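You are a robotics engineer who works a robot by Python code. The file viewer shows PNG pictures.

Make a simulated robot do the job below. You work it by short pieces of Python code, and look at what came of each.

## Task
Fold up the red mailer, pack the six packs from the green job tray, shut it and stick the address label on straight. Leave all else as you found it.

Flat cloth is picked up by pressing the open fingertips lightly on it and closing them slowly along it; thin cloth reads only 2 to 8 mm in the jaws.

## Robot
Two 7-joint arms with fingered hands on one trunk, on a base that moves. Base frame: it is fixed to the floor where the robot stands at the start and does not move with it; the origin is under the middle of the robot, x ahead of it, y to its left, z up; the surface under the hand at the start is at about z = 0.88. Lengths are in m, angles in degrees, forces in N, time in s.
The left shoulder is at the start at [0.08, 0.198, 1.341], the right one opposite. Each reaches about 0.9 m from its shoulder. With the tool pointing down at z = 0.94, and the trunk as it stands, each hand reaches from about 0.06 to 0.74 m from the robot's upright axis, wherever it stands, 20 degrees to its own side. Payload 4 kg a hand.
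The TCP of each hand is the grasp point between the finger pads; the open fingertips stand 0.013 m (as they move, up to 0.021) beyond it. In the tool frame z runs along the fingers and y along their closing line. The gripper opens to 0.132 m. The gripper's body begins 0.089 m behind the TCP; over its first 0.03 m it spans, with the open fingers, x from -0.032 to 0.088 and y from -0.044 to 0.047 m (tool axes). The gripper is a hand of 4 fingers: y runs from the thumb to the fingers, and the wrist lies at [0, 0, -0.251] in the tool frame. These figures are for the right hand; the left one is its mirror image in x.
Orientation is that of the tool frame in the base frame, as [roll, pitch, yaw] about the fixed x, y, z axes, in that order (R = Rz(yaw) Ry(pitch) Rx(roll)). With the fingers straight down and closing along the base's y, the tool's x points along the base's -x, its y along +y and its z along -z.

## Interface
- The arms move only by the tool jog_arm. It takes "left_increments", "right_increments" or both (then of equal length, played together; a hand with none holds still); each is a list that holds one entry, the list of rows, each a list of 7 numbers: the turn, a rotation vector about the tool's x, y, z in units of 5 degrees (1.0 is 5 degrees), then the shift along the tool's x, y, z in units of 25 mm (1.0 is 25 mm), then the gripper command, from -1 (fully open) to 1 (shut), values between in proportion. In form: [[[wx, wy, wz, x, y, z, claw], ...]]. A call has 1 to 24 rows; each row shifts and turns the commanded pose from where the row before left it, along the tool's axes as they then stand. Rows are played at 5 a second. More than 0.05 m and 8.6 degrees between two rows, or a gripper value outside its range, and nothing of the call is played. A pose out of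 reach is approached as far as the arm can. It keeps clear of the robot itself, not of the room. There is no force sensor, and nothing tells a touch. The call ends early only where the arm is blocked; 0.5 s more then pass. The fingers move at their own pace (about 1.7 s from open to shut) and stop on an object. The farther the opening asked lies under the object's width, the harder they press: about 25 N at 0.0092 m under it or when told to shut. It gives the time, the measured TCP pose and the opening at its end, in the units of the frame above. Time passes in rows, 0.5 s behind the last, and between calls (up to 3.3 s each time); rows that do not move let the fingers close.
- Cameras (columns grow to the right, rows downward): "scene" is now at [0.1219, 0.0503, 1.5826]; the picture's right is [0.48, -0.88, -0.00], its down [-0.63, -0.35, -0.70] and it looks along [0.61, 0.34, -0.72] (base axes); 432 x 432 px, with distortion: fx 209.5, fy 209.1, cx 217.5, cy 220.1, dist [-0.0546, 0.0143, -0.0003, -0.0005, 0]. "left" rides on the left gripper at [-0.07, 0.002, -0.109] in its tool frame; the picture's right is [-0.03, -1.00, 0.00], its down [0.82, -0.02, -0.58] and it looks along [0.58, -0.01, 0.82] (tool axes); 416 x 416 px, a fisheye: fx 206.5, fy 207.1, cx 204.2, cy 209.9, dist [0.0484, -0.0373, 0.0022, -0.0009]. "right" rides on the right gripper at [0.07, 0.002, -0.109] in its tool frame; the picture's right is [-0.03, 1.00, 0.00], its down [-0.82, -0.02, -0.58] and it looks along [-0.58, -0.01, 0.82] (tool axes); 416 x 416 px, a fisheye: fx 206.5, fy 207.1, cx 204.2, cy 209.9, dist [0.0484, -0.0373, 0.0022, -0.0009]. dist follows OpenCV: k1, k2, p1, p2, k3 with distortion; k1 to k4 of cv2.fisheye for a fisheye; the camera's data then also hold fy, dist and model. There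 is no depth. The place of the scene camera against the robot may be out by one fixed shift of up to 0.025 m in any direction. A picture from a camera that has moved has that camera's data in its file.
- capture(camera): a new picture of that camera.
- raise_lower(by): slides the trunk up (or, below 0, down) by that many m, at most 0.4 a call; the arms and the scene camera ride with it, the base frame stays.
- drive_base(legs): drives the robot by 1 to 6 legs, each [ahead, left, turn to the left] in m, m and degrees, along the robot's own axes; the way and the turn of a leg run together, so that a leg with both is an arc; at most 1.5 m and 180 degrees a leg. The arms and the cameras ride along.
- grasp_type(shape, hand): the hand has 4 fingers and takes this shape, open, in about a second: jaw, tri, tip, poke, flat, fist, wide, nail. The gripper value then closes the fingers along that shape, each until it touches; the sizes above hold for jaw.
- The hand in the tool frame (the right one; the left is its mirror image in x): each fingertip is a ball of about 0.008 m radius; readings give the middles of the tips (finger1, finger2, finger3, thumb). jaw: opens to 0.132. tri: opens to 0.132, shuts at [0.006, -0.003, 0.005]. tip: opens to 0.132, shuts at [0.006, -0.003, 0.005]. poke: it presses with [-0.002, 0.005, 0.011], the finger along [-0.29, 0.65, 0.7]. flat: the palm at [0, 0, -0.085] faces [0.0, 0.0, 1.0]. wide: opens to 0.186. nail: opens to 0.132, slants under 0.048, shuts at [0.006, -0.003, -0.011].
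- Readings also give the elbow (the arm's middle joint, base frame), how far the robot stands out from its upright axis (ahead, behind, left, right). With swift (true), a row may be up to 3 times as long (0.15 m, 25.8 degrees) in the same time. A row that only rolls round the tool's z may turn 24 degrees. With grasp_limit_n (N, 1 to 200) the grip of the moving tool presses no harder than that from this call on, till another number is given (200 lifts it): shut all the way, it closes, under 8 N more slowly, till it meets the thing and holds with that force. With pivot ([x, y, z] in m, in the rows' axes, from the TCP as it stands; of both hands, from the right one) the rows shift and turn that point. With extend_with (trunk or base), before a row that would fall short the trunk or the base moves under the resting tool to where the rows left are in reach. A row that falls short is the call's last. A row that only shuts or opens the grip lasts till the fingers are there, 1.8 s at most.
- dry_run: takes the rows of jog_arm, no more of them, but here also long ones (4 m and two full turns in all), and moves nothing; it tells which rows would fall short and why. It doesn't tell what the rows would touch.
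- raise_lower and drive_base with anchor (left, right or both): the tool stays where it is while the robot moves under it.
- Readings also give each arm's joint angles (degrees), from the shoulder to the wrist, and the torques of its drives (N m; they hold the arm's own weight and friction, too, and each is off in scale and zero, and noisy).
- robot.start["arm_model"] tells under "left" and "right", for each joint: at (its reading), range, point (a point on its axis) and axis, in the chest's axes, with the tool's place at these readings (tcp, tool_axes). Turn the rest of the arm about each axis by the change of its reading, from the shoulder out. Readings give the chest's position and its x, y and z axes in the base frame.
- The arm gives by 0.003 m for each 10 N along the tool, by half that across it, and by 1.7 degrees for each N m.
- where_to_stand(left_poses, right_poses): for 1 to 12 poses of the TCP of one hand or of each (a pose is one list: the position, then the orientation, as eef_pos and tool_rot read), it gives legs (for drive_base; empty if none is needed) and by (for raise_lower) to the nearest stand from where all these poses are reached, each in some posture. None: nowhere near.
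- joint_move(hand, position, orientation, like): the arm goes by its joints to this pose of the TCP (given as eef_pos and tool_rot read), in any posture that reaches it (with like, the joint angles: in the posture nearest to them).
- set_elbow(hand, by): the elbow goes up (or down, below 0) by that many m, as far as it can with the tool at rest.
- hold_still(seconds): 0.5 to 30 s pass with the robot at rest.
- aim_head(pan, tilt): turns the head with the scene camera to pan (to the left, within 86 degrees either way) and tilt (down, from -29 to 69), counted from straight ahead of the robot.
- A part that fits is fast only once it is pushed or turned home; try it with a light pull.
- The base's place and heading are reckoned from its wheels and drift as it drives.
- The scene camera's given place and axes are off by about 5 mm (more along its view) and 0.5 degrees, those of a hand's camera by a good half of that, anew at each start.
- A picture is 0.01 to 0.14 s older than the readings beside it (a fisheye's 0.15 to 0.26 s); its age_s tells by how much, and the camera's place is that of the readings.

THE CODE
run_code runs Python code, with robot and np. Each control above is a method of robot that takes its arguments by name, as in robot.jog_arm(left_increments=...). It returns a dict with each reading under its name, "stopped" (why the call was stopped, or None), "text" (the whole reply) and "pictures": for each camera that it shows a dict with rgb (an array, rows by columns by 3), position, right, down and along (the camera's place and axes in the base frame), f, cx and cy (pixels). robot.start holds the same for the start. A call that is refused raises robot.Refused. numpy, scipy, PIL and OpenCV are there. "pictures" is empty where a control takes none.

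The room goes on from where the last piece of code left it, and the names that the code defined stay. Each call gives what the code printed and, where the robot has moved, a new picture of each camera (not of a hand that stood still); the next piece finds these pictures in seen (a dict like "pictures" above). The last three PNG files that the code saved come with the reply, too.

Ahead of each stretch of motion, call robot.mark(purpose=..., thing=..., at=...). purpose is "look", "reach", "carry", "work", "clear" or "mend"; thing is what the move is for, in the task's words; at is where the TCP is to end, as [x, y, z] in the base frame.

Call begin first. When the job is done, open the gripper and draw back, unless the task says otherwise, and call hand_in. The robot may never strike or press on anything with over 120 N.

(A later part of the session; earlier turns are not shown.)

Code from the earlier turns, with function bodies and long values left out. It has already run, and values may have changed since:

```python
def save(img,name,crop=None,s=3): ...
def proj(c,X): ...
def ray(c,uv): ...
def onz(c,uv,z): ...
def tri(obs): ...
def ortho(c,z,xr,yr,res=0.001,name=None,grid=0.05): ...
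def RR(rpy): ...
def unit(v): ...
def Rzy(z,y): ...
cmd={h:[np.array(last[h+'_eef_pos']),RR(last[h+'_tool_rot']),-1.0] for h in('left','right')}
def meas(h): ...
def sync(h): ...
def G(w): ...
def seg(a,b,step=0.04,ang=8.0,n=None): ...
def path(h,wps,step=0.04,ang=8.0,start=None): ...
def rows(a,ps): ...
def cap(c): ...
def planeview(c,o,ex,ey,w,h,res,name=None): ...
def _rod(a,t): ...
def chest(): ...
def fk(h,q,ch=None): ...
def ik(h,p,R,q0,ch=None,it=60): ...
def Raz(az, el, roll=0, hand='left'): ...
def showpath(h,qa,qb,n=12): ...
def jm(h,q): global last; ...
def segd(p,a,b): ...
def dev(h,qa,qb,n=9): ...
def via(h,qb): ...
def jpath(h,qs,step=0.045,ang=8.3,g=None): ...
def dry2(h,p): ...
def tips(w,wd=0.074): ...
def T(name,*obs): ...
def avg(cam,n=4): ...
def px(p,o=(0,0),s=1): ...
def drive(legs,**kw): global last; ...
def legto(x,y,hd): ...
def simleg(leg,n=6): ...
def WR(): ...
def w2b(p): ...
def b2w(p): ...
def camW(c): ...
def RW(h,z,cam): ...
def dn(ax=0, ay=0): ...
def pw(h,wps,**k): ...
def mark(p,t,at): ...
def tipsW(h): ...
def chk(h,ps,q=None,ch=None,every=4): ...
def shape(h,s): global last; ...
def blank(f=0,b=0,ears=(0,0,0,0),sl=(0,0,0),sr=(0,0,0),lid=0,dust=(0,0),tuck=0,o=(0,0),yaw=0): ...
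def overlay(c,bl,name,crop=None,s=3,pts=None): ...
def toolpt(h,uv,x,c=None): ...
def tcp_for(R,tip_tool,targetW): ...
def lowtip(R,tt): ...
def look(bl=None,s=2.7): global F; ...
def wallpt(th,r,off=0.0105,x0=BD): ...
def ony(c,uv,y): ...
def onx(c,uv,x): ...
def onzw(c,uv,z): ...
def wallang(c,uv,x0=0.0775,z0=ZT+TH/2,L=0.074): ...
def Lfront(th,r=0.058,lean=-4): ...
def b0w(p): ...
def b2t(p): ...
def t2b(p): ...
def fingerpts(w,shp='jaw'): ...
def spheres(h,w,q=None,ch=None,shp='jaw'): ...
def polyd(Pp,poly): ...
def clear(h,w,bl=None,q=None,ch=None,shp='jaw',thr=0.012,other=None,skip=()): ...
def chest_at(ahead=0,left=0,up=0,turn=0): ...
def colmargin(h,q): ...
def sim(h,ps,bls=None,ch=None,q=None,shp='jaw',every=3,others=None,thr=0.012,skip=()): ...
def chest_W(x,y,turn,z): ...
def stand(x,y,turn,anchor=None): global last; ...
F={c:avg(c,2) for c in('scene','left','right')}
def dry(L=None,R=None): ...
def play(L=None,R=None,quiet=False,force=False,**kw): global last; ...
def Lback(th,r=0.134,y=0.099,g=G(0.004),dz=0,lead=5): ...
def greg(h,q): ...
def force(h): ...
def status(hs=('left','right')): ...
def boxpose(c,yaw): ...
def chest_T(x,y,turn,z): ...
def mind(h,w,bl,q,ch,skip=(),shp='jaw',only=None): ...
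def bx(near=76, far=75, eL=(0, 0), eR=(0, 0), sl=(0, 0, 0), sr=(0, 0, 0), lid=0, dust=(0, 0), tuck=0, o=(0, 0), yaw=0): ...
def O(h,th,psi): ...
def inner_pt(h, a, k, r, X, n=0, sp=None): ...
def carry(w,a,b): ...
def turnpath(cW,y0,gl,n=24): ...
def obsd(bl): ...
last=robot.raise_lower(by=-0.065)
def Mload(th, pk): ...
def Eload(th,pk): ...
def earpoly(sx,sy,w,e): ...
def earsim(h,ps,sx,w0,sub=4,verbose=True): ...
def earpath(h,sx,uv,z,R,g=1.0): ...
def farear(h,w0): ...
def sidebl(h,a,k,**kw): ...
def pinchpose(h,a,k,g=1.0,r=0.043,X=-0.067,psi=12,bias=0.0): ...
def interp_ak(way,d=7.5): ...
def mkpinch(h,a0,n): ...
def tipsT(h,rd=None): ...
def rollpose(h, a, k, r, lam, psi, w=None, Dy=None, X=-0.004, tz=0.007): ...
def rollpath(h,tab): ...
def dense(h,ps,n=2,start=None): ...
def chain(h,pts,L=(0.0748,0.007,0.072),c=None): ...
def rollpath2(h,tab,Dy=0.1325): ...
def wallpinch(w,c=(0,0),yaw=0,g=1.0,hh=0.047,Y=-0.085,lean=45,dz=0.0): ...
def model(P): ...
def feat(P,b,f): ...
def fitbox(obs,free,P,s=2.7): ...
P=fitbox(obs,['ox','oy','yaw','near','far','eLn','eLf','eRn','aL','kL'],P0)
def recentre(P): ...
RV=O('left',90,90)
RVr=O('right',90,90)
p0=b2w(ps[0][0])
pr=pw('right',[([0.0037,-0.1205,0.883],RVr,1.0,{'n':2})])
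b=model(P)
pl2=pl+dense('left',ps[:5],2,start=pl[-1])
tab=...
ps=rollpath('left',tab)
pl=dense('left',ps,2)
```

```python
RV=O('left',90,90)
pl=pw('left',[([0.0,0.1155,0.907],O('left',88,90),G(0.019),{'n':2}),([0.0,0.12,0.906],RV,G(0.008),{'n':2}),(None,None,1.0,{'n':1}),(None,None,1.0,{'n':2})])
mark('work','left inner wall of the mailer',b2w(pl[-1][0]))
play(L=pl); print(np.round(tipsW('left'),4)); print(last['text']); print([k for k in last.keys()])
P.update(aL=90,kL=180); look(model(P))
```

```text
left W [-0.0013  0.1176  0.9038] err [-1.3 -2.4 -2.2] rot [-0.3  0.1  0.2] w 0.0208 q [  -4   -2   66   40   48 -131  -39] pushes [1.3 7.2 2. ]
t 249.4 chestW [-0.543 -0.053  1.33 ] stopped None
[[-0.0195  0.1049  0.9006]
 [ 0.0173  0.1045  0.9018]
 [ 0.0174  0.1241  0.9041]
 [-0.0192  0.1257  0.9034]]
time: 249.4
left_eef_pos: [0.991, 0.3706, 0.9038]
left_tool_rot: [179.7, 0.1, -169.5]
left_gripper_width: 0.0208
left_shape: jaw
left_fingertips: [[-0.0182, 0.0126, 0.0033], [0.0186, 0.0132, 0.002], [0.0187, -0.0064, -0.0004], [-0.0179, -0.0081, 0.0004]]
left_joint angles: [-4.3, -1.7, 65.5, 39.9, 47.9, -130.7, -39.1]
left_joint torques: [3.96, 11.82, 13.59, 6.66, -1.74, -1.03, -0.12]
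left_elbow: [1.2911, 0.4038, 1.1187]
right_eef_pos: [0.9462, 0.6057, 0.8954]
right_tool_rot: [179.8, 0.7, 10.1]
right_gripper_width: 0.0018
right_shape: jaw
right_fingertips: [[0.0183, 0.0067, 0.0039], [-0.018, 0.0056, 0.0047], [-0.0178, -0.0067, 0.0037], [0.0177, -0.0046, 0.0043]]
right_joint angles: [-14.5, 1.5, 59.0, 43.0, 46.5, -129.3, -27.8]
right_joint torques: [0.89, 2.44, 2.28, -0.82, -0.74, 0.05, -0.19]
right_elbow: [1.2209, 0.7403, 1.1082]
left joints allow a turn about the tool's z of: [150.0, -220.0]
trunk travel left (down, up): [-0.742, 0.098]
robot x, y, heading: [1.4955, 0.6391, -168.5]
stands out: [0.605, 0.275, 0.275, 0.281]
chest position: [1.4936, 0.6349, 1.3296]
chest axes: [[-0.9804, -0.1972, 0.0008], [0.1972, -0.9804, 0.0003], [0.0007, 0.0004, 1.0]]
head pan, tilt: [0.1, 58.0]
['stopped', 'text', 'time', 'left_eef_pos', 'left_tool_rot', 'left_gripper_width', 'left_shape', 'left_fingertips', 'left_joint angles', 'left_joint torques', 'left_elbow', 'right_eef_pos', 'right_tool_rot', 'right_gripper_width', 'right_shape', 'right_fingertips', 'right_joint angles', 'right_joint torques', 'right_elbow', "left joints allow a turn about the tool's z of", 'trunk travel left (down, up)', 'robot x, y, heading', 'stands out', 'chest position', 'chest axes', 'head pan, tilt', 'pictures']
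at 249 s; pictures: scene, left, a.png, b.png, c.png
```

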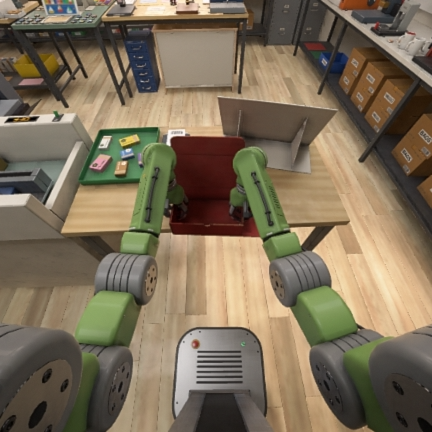

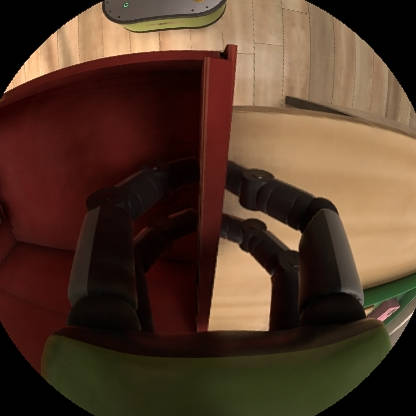

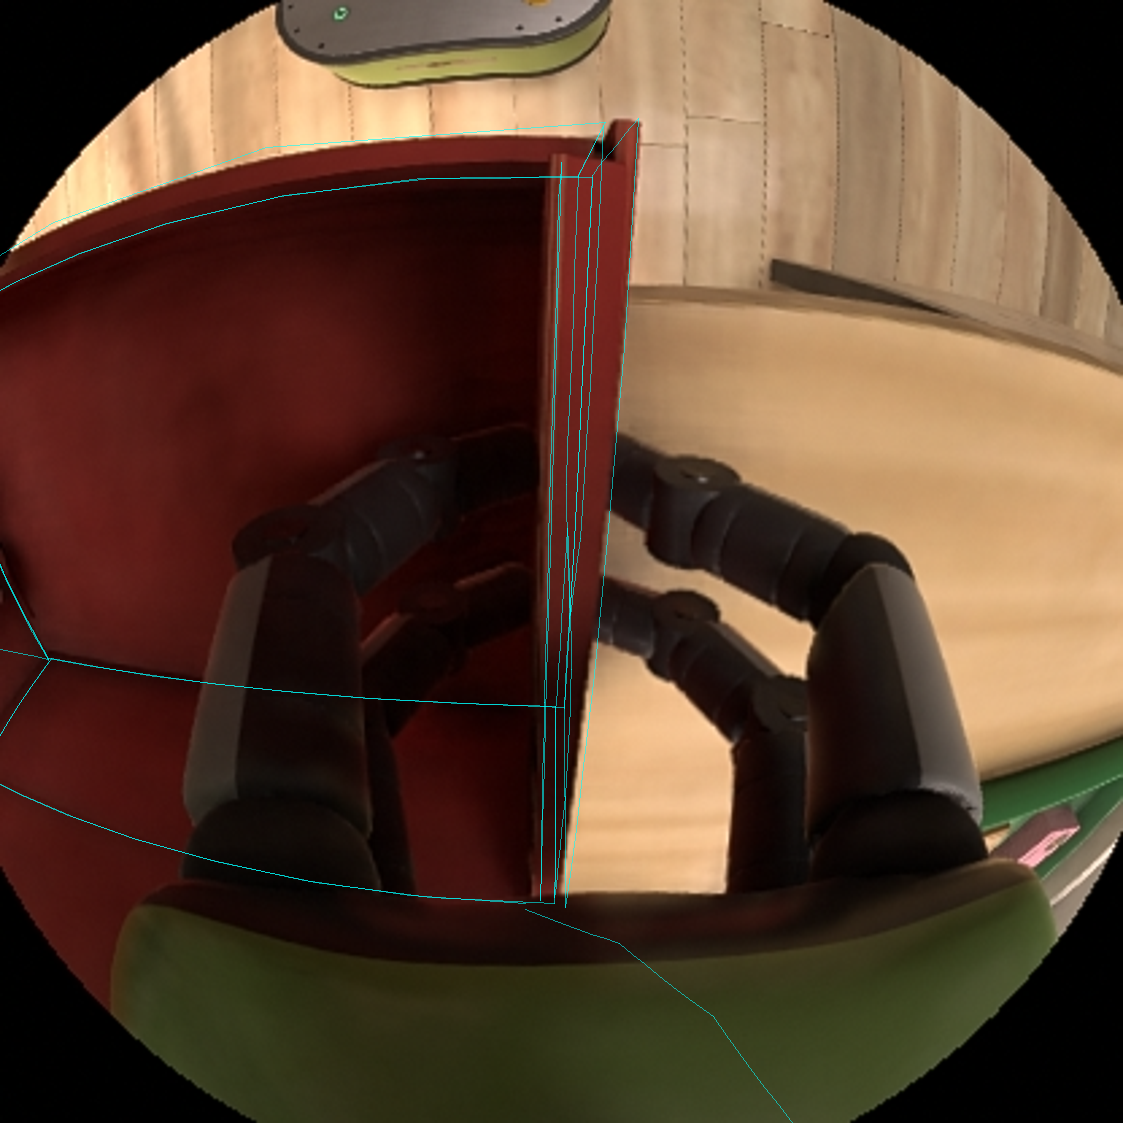

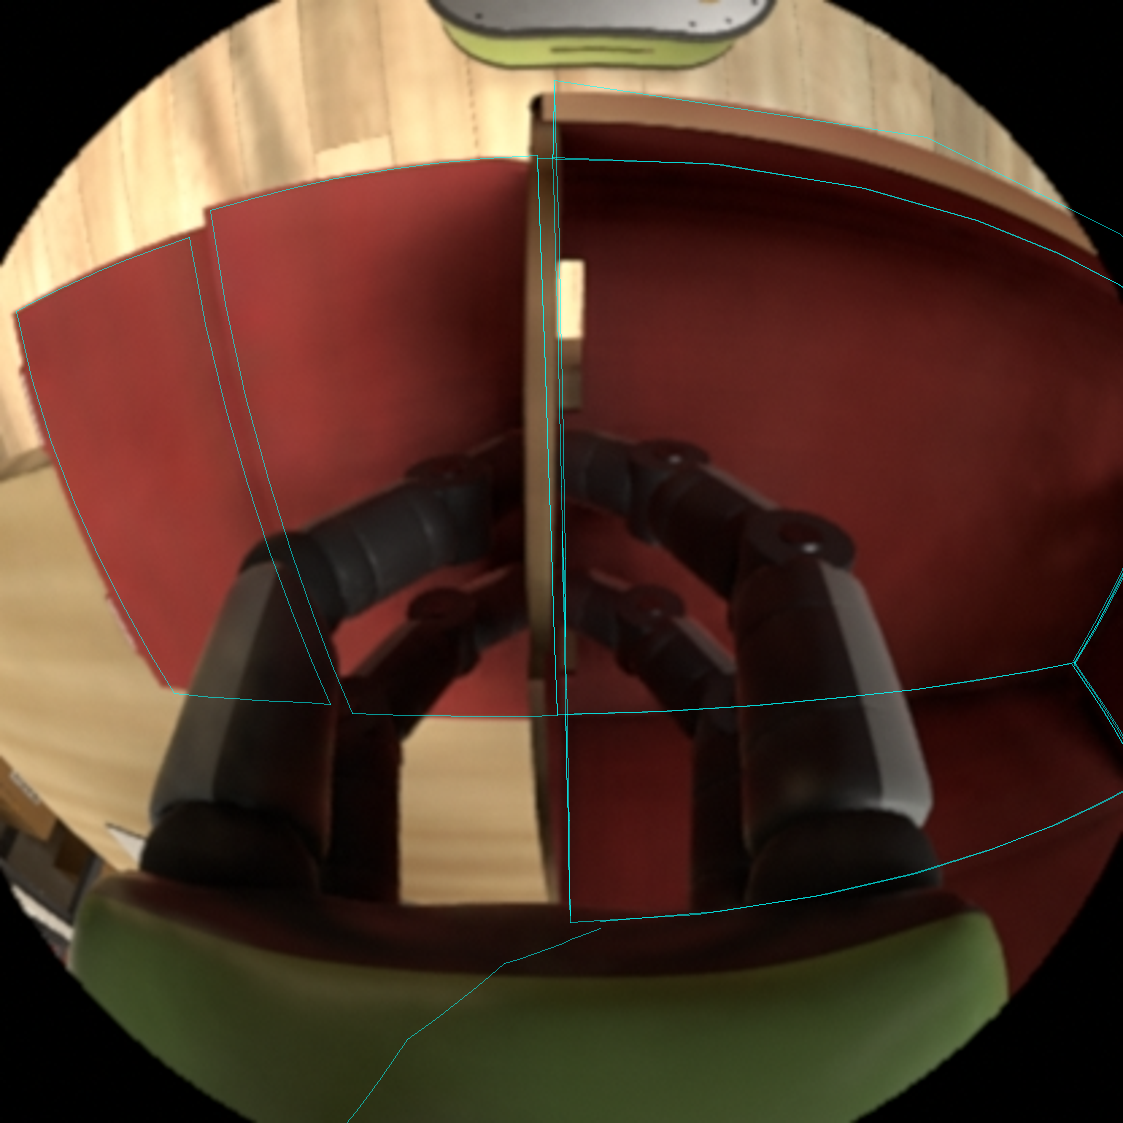

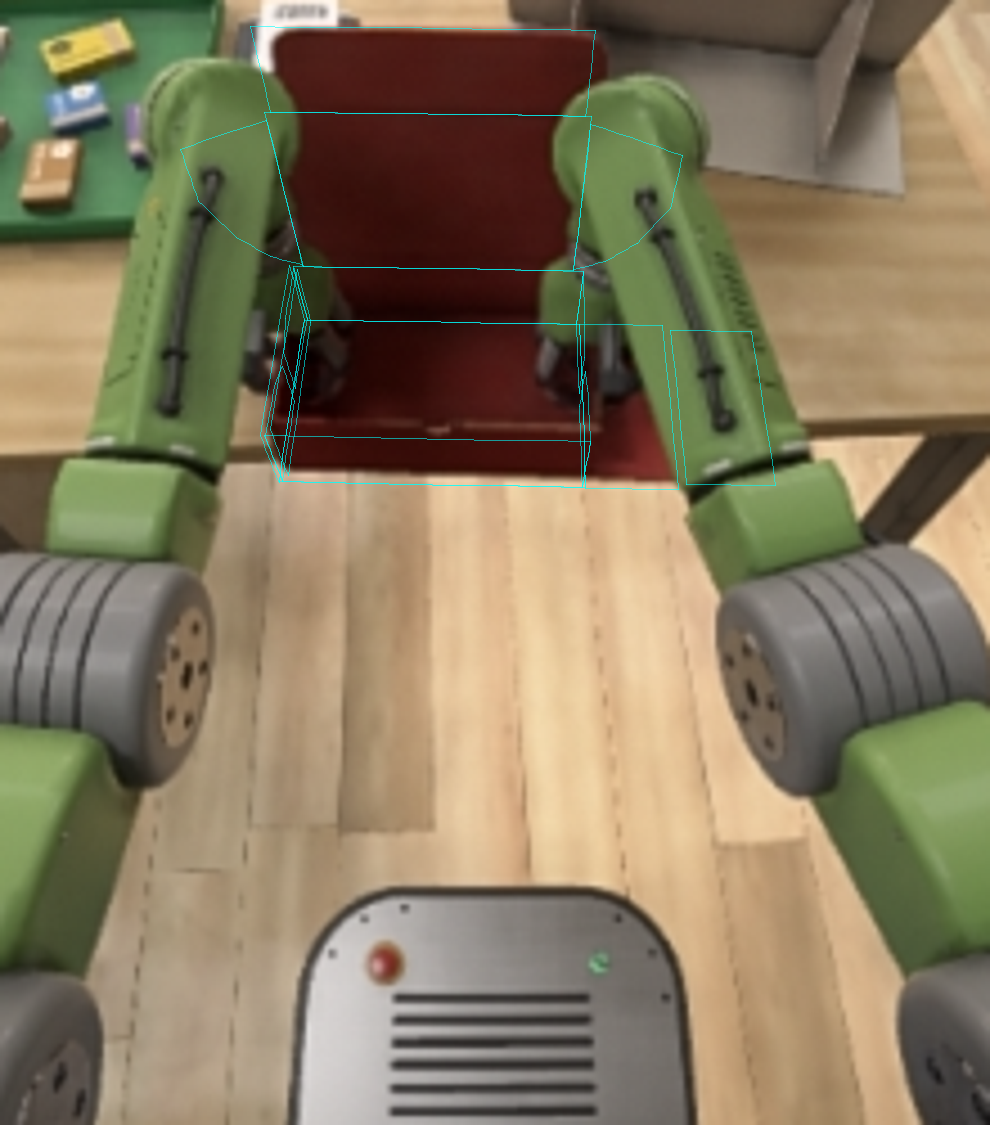

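```python
pl=pw('left',[([0.0,0.1185,0.892],RV,1.0,{'n':3}),(None,None,1.0,{'n':1})])
play(L=pl); print(np.round(tipsW('left'),4))
F1=avg('left',2)
pl=pw('left',[([0.0,0.117,0.904],RV,1.0,{'n':2}),([0.0,0.112,0.906],RV,G(0.04),{'n':2})])
play(L=pl); print(np.round(tipsW('left'),4))
look(model(P)); overlay(F1,None,'c.png',None,2.7)
```

```text
left W [5.000e-04 1.186e-01 9.002e-01] err [0.5 0.1 8.2] rot [-0.2 -0.3  0.3] w 0.0224 q [  -4   -2   64   40   47 -129  -40] pushes [  4.9   3.5 -15.9]
t 250.4 chestW [-0.544 -0.055  1.329] stopped None
[[-0.0172  0.1069  0.8982]
 [ 0.0187  0.107   0.8979]
 [ 0.0192  0.1251  0.9007]
 [-0.0171  0.1264  0.9011]]
left W [-6.000e-04  1.147e-01  9.053e-01] err [-0.6  2.7 -0.7] rot [-0.1 -0.   0.2] w 0.0262 q [  -5   -2   66   40   48 -130  -38] pushes [ 0.2 -2.9  0.9]
t 251.7 chestW [-0.543 -0.051  1.328] stopped None
[[-0.0183  0.0993  0.9037]
 [ 0.0179  0.1001  0.9023]
 [ 0.0176  0.1269  0.9042]
 [-0.0187  0.1265  0.9044]]
at 252 s; pictures: scene, left, a.png, b.png, c.png
```

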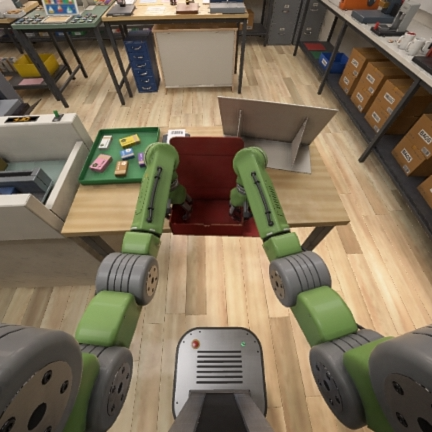

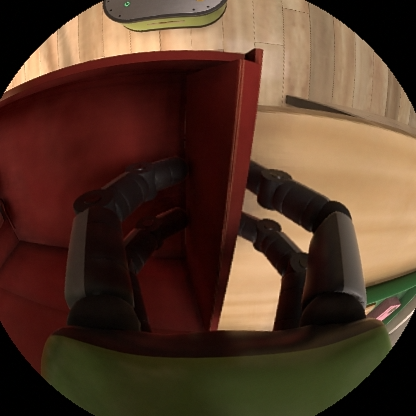

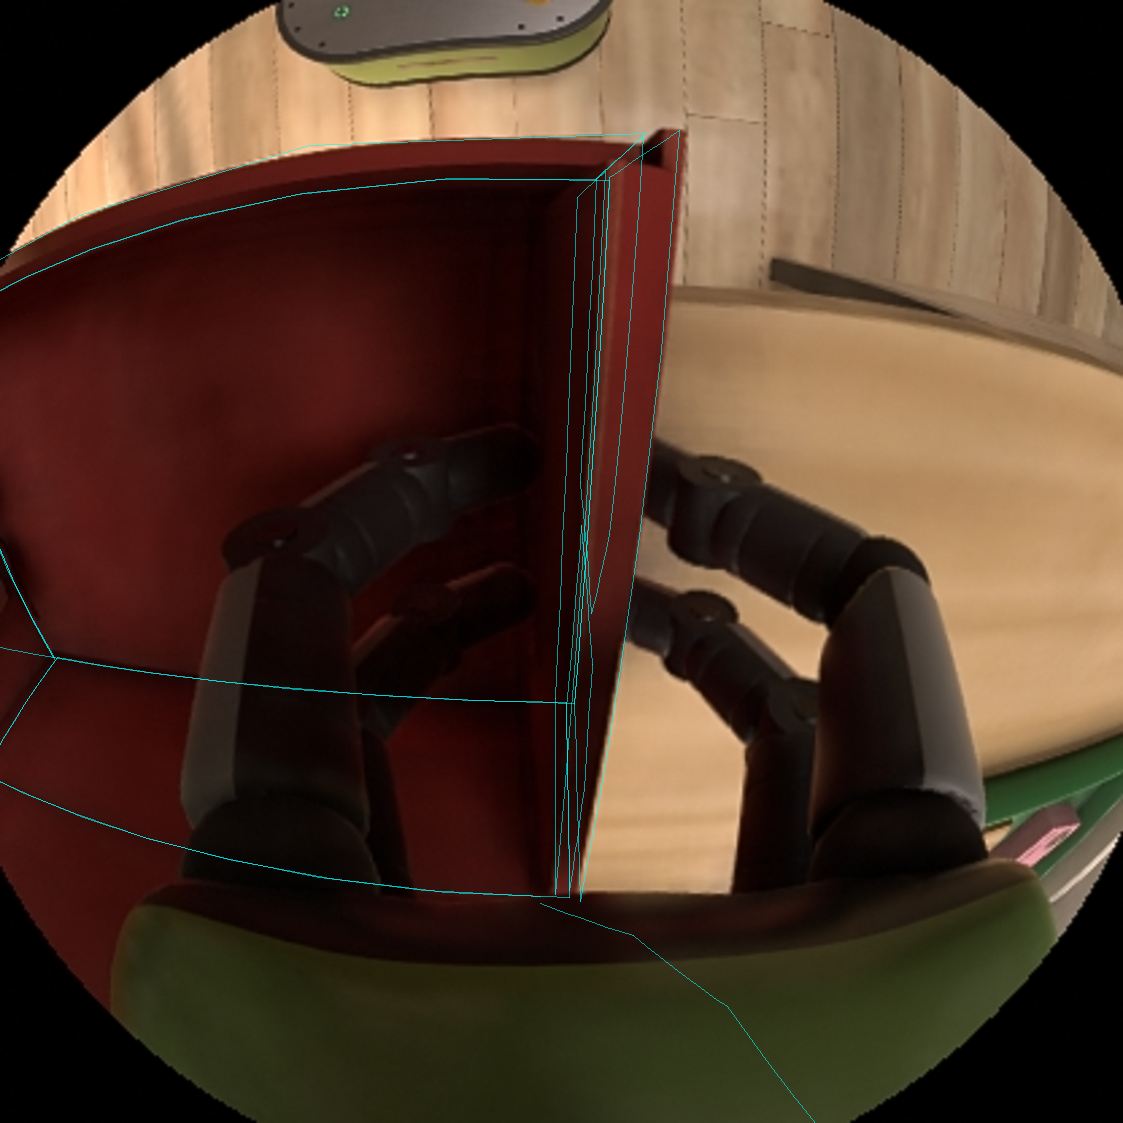

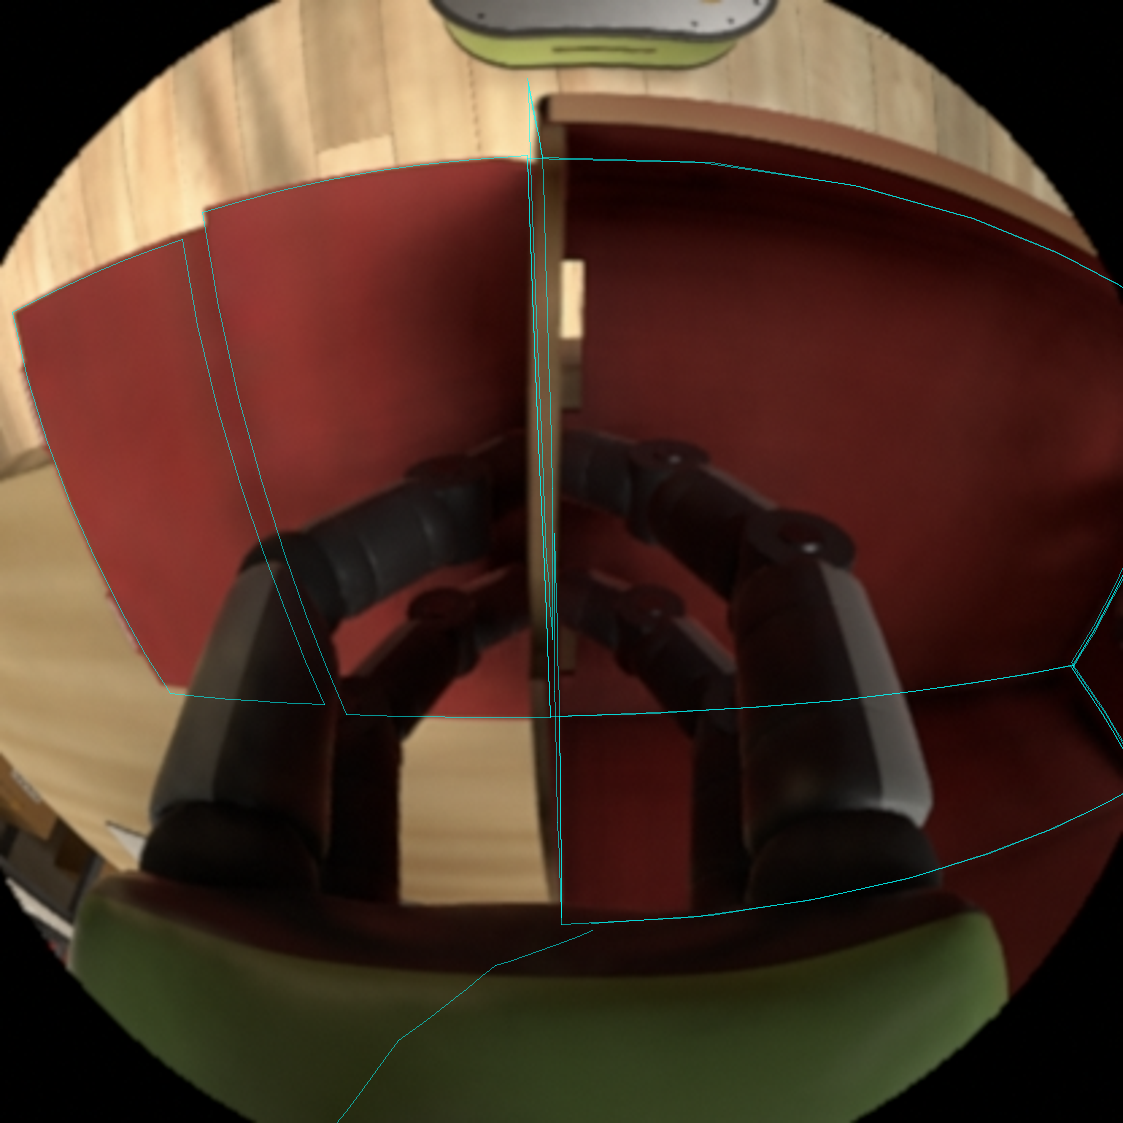

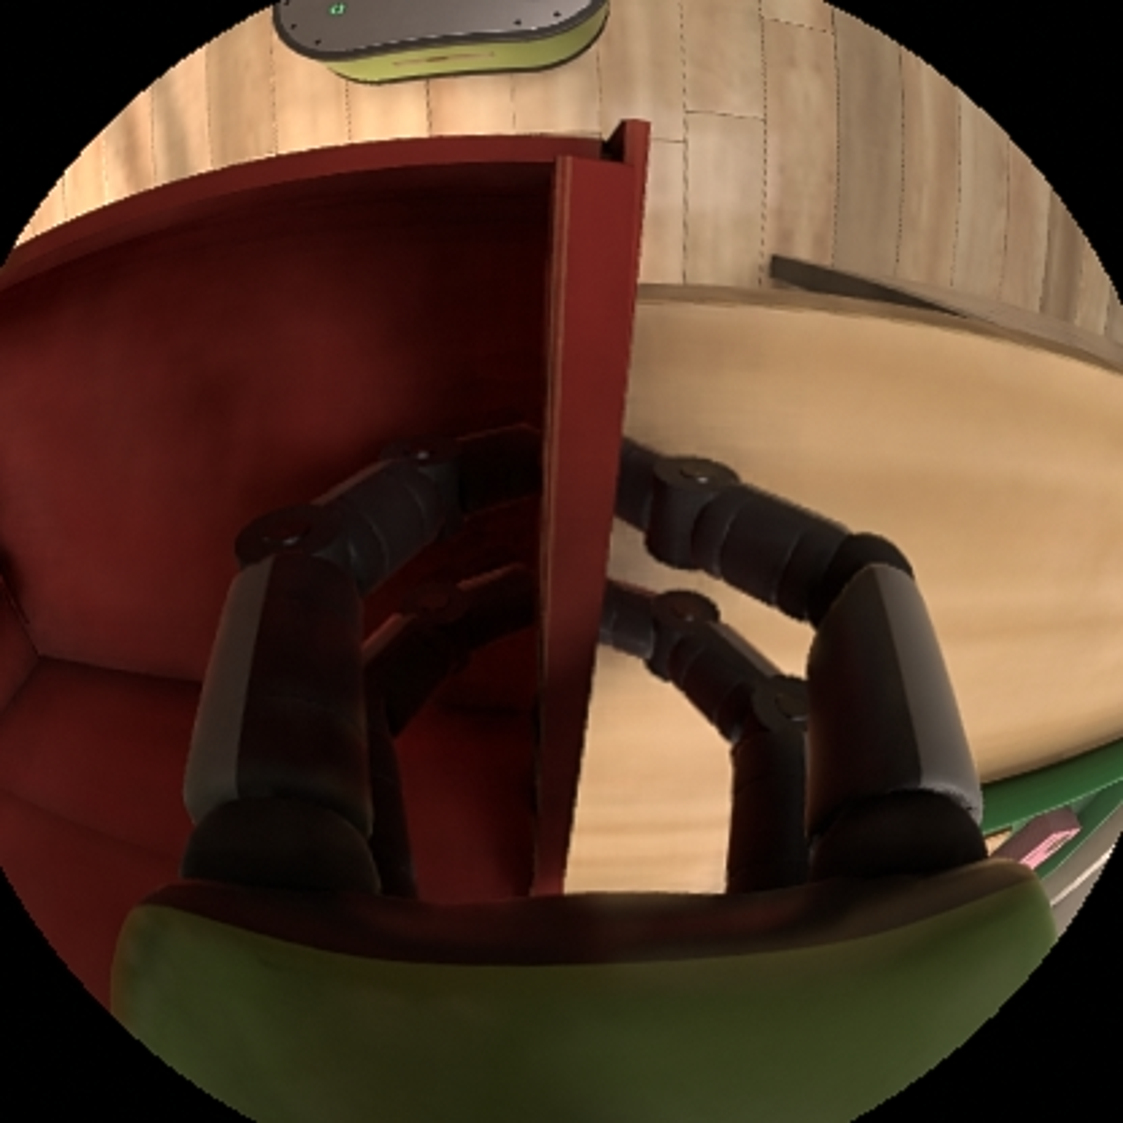

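```python
def bright(c,g=90.,p=0.6):
    c2=dict(c); c2['rgb']=(255*np.clip(c['rgb']/g,0,1)**p).astype(np.uint8); return c2
r=robot.capture(camera='left'); print({k:r[k] for k in r if 'width' in k or 'fingertips' in k or k=='time'})
c=avg('left',8)
overlay(bright(c),None,'a.png',(130,30,290,300),4.2)
overlay(bright(F1),None,'b.png',(130,30,290,300),4.2)
```

```text
{}
at 252 s; pictures: a.png, b.png
```

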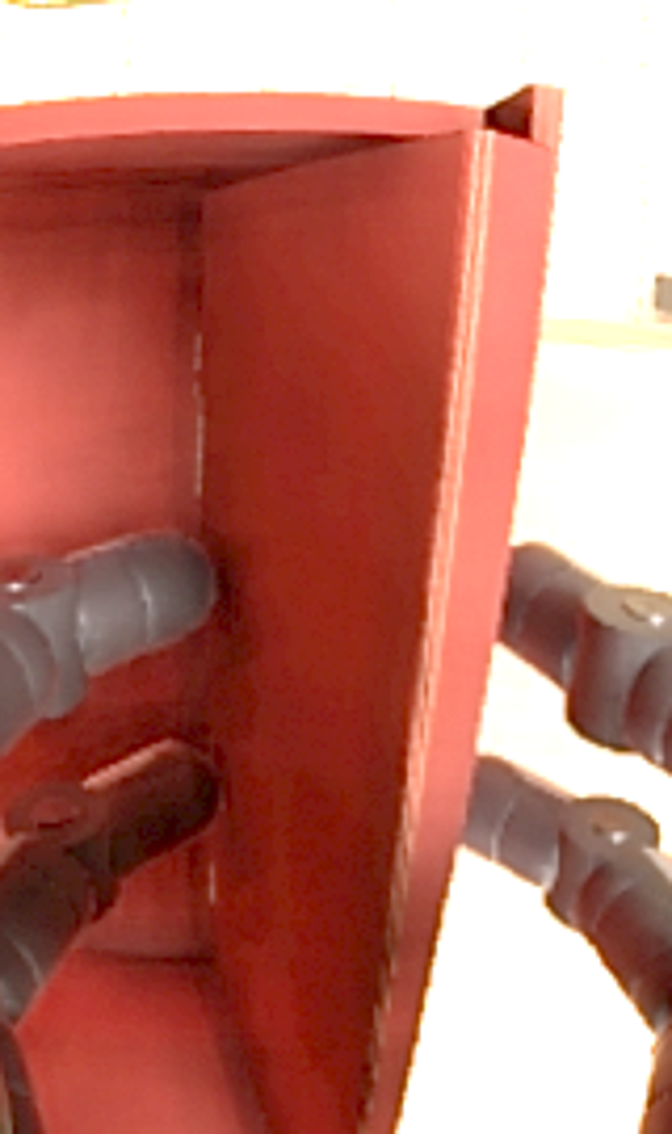

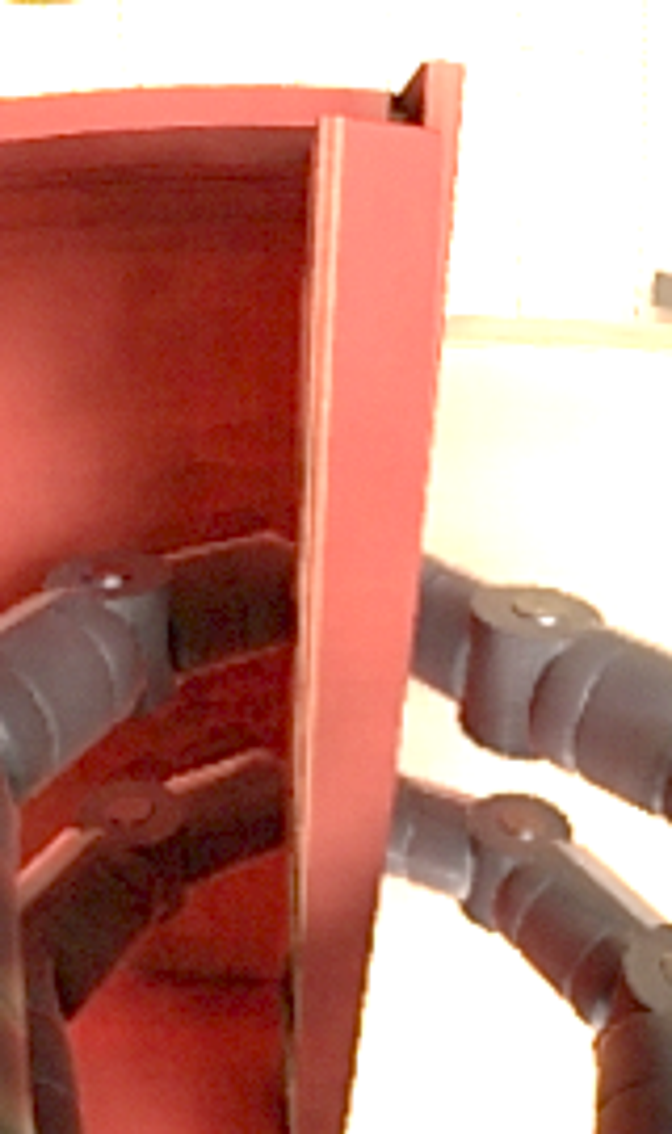

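```python
Ra=O('left',78,90); Rb=O('left',94,90)
pl=pw('left',[([0.0,0.1175,0.916],O('left',84,90),G(0.02),{'n':1}),([0.0,0.119,0.918],Ra,1.0,{'n':1}),(None,None,1.0,{'n':2}),([0.0,0.1178,0.877],Rb,1.0,{'n':8}),(None,None,1.0,{'n':2})])
mark('work','left inner wall of the mailer',b2w(pl[-1][0]))
play(L=pl); print(np.round(tipsW('left'),4)); status(('right',))
look(model(P)); overlay(bright(F['left']),None,'c.png',(130,30,290,300),4.2)
```

```text
left W [3.000e-04 1.224e-01 8.936e-01] err [ 0.3  4.6 16.6] rot [-0.2 -0.8  0.2] w 0.013 q [  -6   -1   63   40   41 -128  -40] pushes [  8.1 -10.  -32.2]
t 255.2 chestW [-0.545 -0.051  1.328] stopped None
[[-0.0167  0.1055  0.8927]
 [ 0.0182  0.1055  0.8922]
 [ 0.0187  0.1253  0.8918]
 [-0.0174  0.1249  0.8907]]
right W [ 0.0009 -0.122   0.8957] err [ 1.2  0.5 12.7] rot [-0.2 -0.8 -0.1] w 0.0018 q [ -14    2   58   43   46 -129  -28] pushes [ -7.8   2.4 -17.8]
t 255.2 chestW [-0.545 -0.051  1.328] stopped None
at 255 s; pictures: scene, left, a.png, b.png, c.png
```

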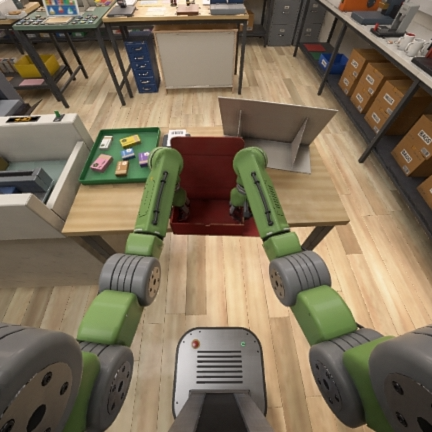

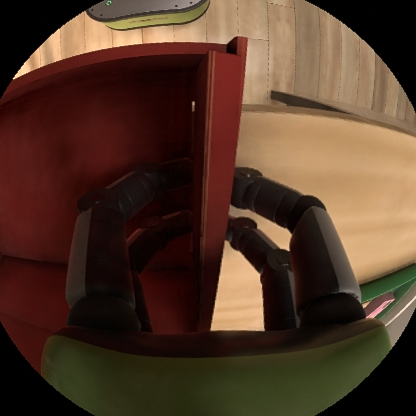

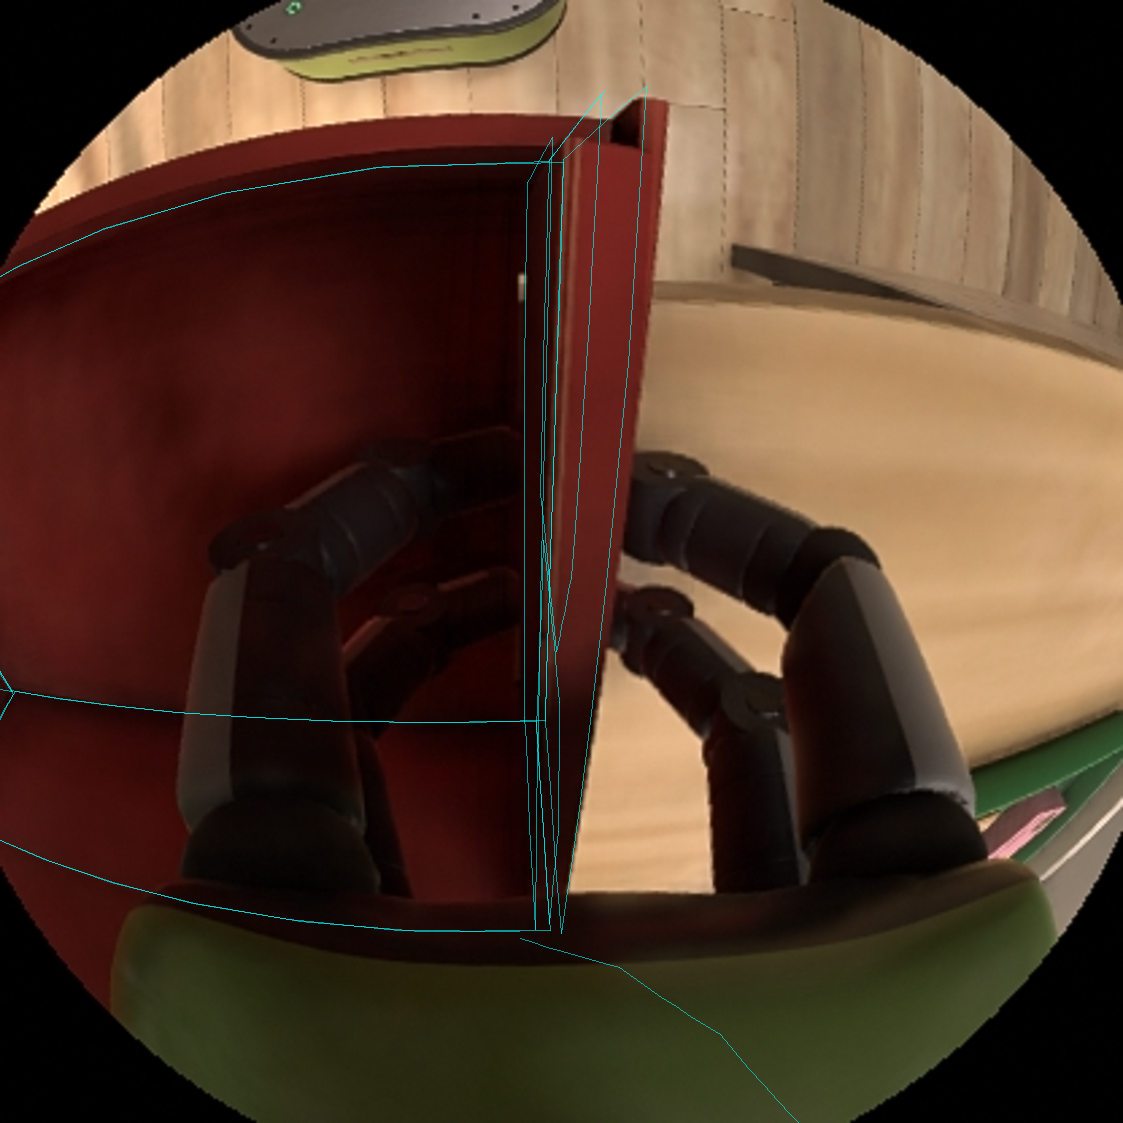

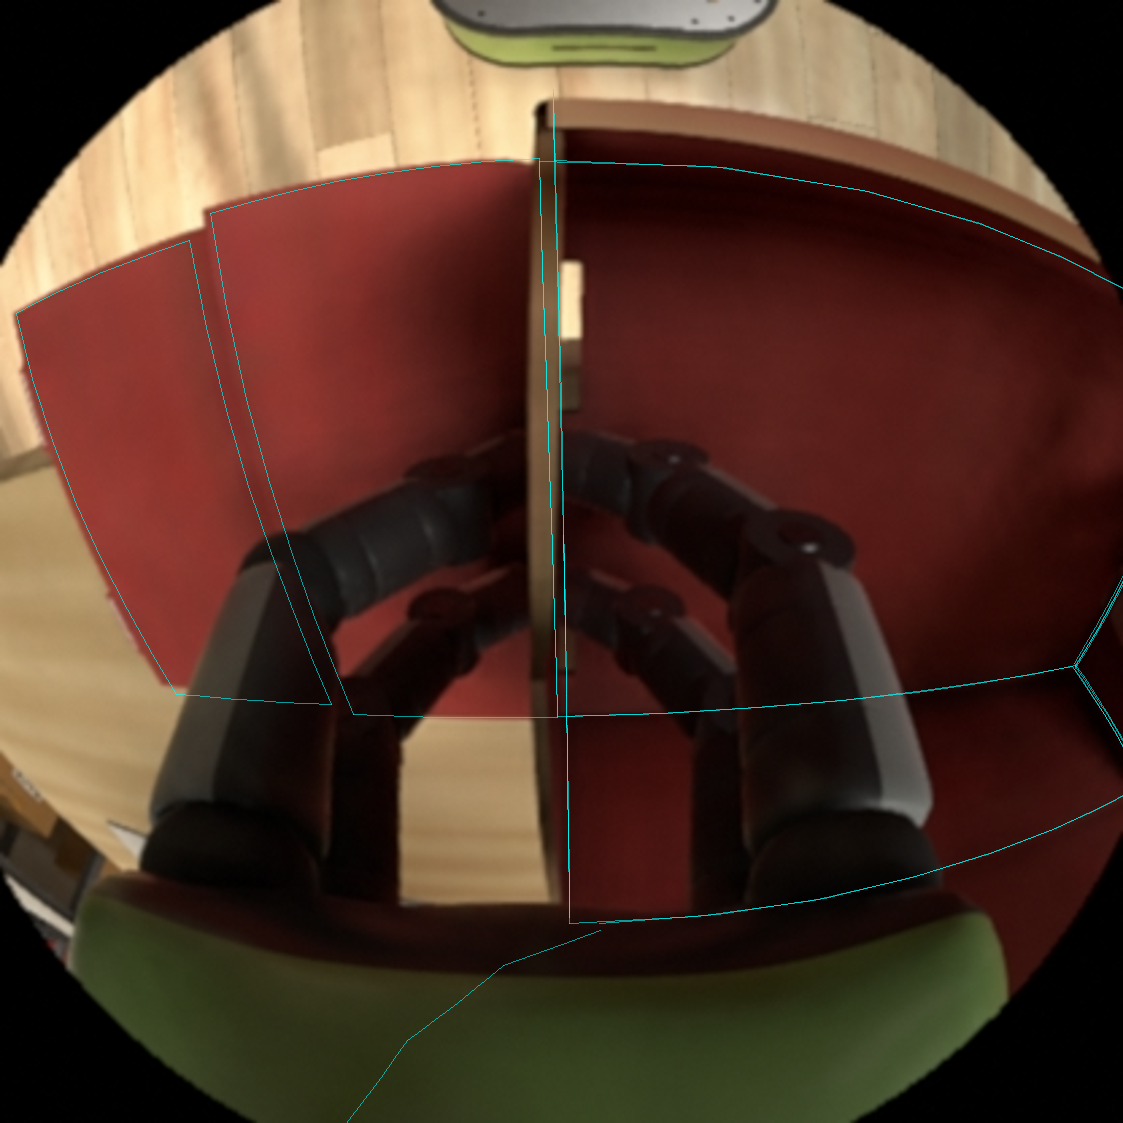

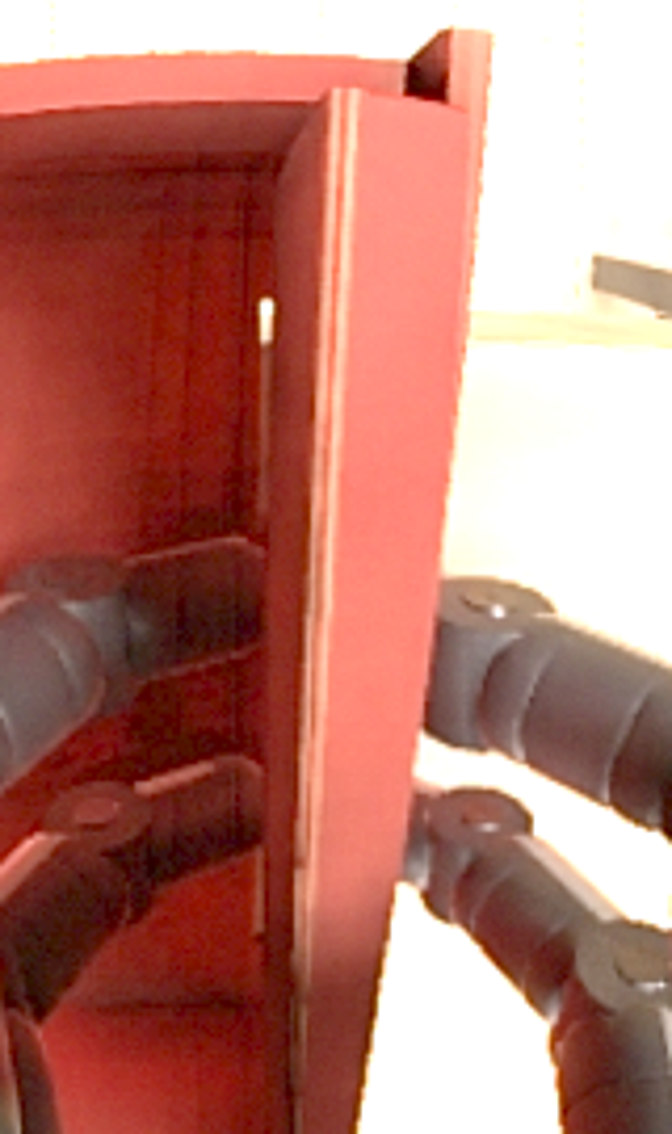

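```python
pl=pw('left',[([0.0,0.119,0.894],O('left',92,90),1.0,{'n':2}),([0.0,0.117,0.899],RV,G(0.04),{'n':1}),([0.0,0.113,0.903],RV,G(0.04),{'n':3})])
play(L=pl); print(np.round(tipsW('left'),4))
look(model(P)); overlay(bright(F['left']),None,'c.png',(130,30,290,300),4.2)
```

```text
left W [-4.000e-04  1.149e-01  9.025e-01] err [-0.4  1.9 -0.5] rot [-0.1 -0.1 -0.1] w 0.0465 q [  -5   -2   66   39   47 -130  -39] pushes [-0.8  1.5  2.2]
t 257.6 chestW [-0.54  -0.051  1.327] stopped None
[[-0.0191  0.079   0.8972]
 [ 0.017   0.0776  0.898 ]
 [ 0.0179  0.143   0.8978]
 [-0.0187  0.1431  0.8969]]
at 258 s; pictures: scene, left, a.png, b.png, c.png
```

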